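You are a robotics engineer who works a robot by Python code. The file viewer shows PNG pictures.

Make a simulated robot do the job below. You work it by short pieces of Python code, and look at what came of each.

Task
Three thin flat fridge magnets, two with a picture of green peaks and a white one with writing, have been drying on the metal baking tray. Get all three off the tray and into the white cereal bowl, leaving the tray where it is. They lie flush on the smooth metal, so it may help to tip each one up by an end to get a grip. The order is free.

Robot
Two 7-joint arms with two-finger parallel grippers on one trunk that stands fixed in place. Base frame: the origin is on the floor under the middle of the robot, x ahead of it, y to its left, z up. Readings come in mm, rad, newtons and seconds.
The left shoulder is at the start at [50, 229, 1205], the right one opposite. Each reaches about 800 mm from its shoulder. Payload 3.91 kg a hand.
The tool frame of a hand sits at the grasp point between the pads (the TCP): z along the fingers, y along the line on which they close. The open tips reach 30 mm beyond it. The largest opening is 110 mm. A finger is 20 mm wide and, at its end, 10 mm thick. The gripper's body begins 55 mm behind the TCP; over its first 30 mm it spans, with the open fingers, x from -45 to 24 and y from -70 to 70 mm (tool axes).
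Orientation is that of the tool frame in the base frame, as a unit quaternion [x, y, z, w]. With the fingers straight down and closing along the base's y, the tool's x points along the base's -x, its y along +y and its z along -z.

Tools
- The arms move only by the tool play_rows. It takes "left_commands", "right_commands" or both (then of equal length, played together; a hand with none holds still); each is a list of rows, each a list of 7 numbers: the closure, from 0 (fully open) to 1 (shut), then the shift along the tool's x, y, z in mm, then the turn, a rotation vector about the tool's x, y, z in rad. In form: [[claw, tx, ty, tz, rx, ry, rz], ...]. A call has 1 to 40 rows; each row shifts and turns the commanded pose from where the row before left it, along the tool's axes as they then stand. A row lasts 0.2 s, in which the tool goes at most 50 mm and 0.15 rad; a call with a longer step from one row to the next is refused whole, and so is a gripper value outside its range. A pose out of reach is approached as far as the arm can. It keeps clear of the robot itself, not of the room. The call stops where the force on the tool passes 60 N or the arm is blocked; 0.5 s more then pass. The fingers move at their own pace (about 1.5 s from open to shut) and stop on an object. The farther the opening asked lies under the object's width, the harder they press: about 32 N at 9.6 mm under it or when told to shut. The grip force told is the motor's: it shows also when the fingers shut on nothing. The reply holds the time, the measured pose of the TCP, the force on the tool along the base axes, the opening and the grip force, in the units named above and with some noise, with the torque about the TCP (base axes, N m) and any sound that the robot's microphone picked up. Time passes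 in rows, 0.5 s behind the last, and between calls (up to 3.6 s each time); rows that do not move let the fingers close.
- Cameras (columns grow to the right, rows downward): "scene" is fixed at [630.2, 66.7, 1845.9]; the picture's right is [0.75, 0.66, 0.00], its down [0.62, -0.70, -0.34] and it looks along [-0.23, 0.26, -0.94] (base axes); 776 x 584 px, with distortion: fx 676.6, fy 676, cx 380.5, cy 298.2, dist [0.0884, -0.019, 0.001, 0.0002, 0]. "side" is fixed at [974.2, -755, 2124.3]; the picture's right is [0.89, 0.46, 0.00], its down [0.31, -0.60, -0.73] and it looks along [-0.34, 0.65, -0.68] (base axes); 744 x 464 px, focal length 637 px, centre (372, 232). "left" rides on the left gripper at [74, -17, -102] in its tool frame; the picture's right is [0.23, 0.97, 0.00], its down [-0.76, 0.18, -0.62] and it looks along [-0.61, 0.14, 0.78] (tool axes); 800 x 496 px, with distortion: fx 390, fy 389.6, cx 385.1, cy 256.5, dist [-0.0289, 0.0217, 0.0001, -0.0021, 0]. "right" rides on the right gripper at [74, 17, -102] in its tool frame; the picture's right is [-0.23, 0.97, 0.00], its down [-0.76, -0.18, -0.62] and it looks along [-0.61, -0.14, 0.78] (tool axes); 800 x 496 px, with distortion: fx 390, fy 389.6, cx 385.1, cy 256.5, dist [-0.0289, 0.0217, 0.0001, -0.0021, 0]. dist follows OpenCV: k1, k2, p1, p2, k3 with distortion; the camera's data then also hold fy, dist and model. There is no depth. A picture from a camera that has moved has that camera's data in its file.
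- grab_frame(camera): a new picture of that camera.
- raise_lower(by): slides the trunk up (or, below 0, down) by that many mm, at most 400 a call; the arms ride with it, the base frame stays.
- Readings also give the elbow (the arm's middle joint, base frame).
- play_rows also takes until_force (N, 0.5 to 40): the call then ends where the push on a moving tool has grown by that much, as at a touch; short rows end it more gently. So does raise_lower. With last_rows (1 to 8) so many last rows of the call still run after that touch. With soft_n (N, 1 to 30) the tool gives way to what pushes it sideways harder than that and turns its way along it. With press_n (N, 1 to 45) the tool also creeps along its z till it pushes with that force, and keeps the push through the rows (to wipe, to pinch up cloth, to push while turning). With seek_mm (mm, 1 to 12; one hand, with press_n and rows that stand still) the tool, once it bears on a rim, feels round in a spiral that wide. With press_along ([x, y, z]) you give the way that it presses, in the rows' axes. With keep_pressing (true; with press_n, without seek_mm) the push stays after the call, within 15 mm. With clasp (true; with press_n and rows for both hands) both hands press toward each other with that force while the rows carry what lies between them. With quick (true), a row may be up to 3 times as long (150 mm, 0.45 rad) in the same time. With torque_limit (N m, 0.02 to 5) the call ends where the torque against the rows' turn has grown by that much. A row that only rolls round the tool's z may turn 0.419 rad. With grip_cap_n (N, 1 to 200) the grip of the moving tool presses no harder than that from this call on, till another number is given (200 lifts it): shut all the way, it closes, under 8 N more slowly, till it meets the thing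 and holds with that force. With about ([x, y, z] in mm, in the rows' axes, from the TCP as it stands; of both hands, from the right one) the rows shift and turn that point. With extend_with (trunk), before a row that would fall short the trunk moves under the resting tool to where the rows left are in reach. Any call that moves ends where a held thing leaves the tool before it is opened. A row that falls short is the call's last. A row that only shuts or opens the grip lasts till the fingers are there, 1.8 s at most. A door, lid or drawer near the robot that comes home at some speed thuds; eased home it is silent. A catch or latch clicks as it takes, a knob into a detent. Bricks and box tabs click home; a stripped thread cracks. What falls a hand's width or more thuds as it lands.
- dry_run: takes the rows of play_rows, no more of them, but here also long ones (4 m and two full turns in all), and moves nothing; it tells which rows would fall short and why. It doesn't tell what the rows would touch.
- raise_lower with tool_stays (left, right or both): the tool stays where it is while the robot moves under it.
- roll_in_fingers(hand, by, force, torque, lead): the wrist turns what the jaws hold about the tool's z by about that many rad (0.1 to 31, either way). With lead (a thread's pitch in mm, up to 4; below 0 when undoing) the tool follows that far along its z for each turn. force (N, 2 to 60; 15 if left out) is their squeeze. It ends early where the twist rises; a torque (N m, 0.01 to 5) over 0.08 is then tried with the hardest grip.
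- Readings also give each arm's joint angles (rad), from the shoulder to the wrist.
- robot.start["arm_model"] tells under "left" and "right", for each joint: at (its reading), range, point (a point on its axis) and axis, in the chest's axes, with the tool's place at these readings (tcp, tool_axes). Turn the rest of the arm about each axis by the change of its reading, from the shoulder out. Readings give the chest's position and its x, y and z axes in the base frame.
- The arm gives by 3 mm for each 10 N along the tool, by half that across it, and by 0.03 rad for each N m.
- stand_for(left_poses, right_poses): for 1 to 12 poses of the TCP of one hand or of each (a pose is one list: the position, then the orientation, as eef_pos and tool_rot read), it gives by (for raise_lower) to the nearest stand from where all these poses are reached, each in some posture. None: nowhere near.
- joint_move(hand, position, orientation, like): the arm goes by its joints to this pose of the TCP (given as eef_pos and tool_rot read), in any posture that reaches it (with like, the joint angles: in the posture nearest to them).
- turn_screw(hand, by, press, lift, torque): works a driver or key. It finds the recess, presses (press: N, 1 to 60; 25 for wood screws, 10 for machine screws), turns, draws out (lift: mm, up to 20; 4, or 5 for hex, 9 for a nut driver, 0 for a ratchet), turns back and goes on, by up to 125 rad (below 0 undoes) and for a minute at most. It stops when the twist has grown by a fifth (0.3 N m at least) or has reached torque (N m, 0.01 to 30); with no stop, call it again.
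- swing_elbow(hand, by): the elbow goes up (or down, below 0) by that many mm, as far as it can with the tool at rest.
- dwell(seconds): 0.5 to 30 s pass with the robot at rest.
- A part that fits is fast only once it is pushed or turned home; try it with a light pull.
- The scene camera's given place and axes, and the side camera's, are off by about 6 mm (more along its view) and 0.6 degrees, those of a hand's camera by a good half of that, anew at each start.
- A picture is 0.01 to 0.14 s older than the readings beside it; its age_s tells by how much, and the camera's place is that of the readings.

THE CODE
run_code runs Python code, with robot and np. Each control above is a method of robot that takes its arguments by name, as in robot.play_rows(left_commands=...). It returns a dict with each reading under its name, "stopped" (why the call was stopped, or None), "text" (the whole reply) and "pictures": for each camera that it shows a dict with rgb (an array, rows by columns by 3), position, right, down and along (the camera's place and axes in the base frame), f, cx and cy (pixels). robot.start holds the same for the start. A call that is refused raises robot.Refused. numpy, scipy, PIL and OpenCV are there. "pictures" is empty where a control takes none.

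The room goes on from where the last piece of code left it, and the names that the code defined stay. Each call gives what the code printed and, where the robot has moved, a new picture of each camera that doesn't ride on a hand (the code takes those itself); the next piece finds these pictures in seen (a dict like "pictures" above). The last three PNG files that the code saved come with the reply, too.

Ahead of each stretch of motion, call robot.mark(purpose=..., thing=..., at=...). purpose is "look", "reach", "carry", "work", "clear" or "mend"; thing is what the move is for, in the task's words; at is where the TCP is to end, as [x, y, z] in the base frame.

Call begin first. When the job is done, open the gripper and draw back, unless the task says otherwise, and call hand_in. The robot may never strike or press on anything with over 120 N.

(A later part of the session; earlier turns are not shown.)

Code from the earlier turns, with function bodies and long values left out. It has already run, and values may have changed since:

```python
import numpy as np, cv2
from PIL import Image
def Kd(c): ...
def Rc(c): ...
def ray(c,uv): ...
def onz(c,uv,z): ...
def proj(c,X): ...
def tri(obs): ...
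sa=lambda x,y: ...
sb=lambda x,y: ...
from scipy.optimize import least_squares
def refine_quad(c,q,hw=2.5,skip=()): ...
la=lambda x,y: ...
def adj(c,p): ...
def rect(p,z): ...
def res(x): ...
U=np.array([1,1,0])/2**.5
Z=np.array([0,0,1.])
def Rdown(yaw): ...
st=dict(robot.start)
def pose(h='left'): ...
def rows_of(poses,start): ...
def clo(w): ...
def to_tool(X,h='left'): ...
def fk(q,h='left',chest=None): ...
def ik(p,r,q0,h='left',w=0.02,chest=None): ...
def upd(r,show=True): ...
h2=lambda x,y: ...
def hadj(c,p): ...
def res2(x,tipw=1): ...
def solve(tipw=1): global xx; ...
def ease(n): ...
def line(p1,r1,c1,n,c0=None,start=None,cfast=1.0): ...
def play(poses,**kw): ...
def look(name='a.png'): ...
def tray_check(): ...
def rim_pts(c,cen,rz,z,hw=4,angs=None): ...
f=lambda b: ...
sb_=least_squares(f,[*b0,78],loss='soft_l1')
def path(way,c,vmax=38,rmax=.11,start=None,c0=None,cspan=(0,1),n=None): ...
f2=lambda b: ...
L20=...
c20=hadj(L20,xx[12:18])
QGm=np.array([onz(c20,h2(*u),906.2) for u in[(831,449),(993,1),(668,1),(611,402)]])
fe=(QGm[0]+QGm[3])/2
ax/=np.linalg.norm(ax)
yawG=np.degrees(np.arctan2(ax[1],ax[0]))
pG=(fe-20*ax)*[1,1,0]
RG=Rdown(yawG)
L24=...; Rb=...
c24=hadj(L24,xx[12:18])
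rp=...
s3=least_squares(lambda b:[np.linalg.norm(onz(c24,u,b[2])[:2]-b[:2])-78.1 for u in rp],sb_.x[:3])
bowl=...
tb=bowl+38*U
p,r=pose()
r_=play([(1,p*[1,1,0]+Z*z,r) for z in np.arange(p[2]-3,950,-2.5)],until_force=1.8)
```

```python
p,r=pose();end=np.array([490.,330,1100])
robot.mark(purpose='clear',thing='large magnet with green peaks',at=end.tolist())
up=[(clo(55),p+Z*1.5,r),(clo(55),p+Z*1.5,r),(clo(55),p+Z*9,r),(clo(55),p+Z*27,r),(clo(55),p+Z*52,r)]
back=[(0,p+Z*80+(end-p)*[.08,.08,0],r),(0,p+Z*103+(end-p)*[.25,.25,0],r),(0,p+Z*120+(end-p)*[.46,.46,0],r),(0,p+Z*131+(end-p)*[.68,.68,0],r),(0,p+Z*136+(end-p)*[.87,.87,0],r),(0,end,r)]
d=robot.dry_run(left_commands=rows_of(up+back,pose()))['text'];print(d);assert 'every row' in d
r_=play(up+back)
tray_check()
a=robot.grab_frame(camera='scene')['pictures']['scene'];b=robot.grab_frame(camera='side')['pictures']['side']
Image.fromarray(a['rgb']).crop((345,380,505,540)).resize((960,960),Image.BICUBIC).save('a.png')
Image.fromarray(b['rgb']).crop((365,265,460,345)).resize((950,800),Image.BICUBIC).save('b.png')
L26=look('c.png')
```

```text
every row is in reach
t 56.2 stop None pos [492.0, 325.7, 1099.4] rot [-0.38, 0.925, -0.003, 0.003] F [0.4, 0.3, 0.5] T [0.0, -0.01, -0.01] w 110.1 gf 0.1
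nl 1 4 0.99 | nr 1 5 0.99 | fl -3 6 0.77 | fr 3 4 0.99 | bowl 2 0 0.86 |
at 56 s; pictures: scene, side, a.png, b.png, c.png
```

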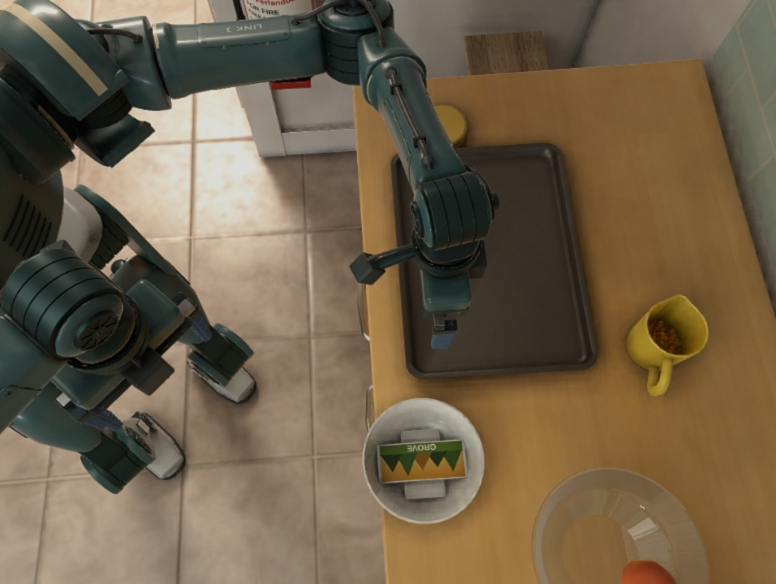

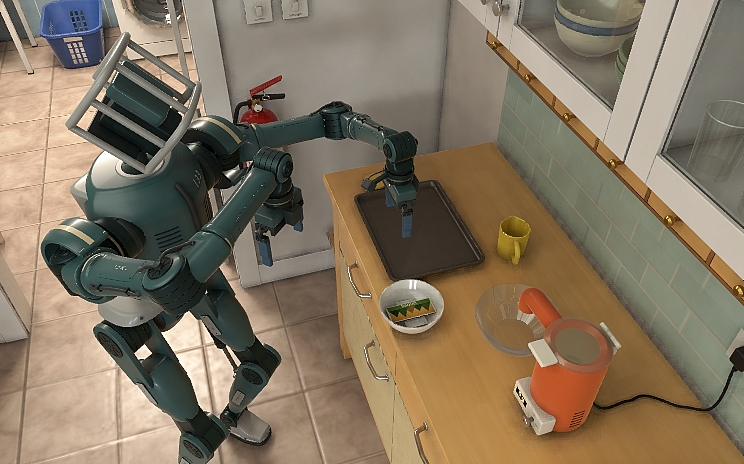

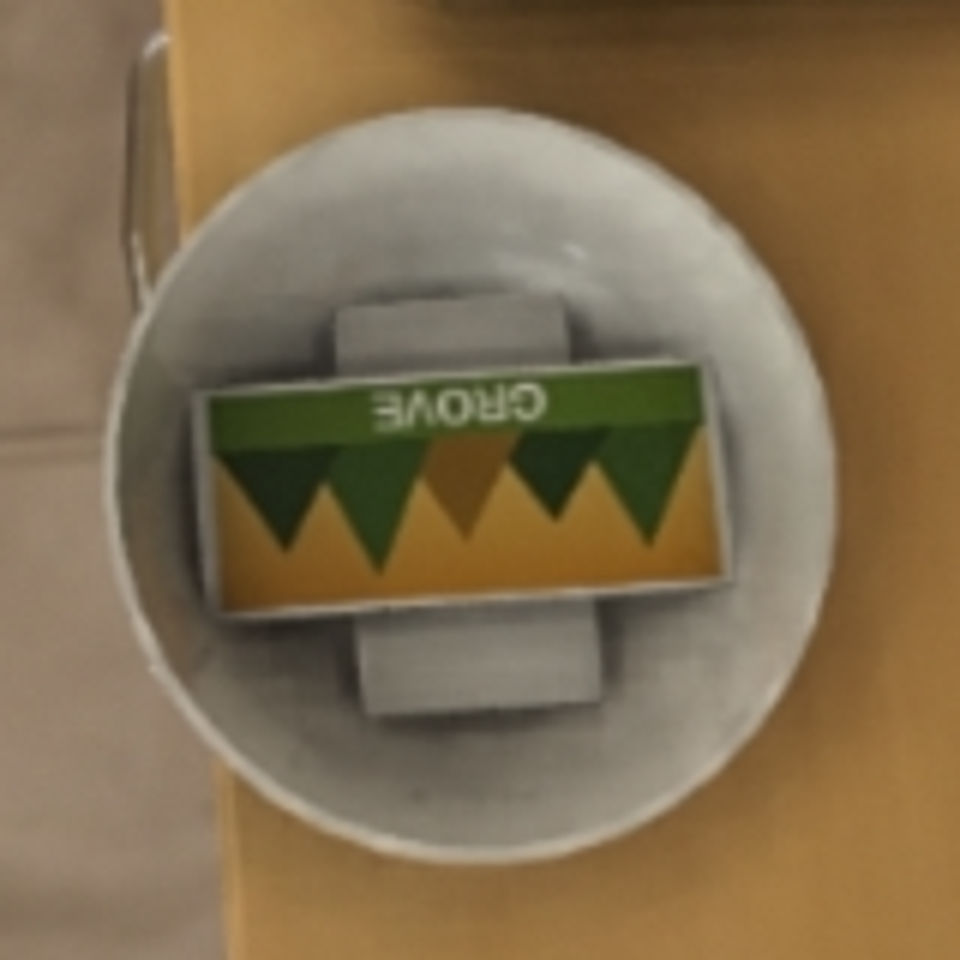

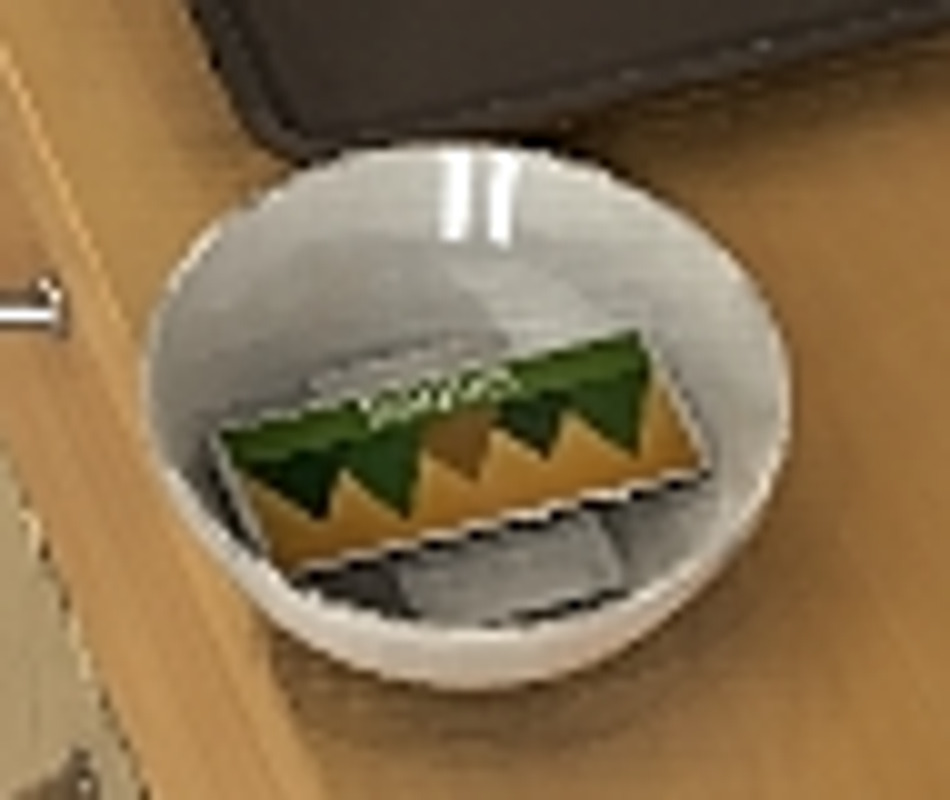

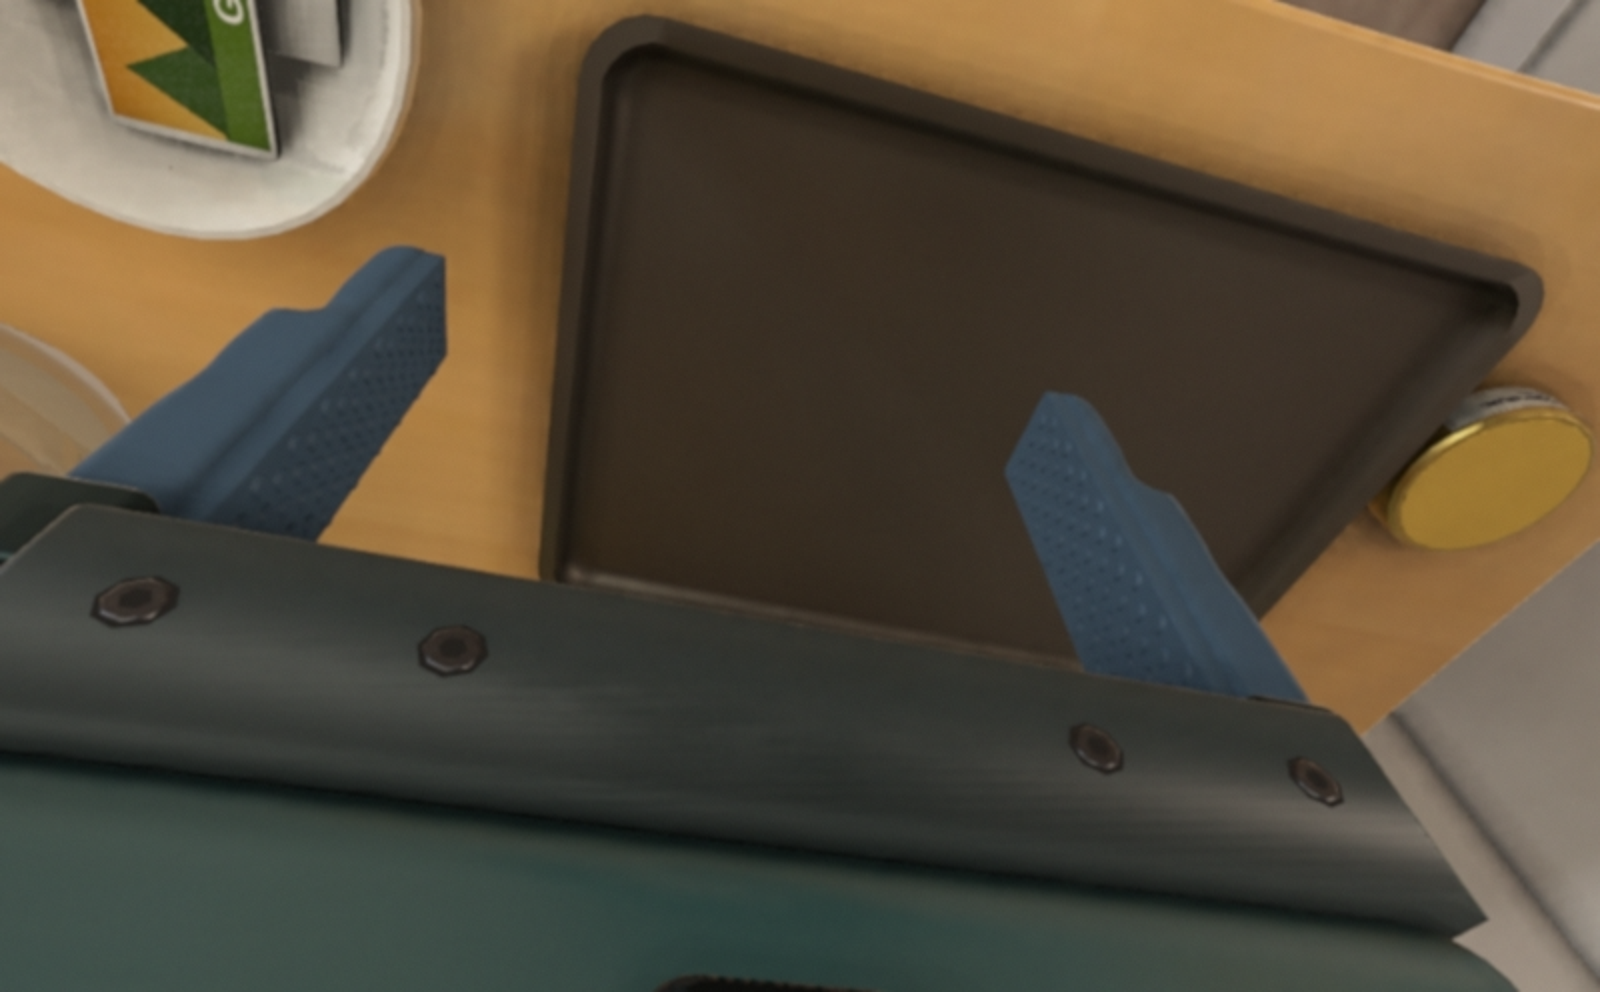

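Request:
hand_in()

```text
Handed in.
```

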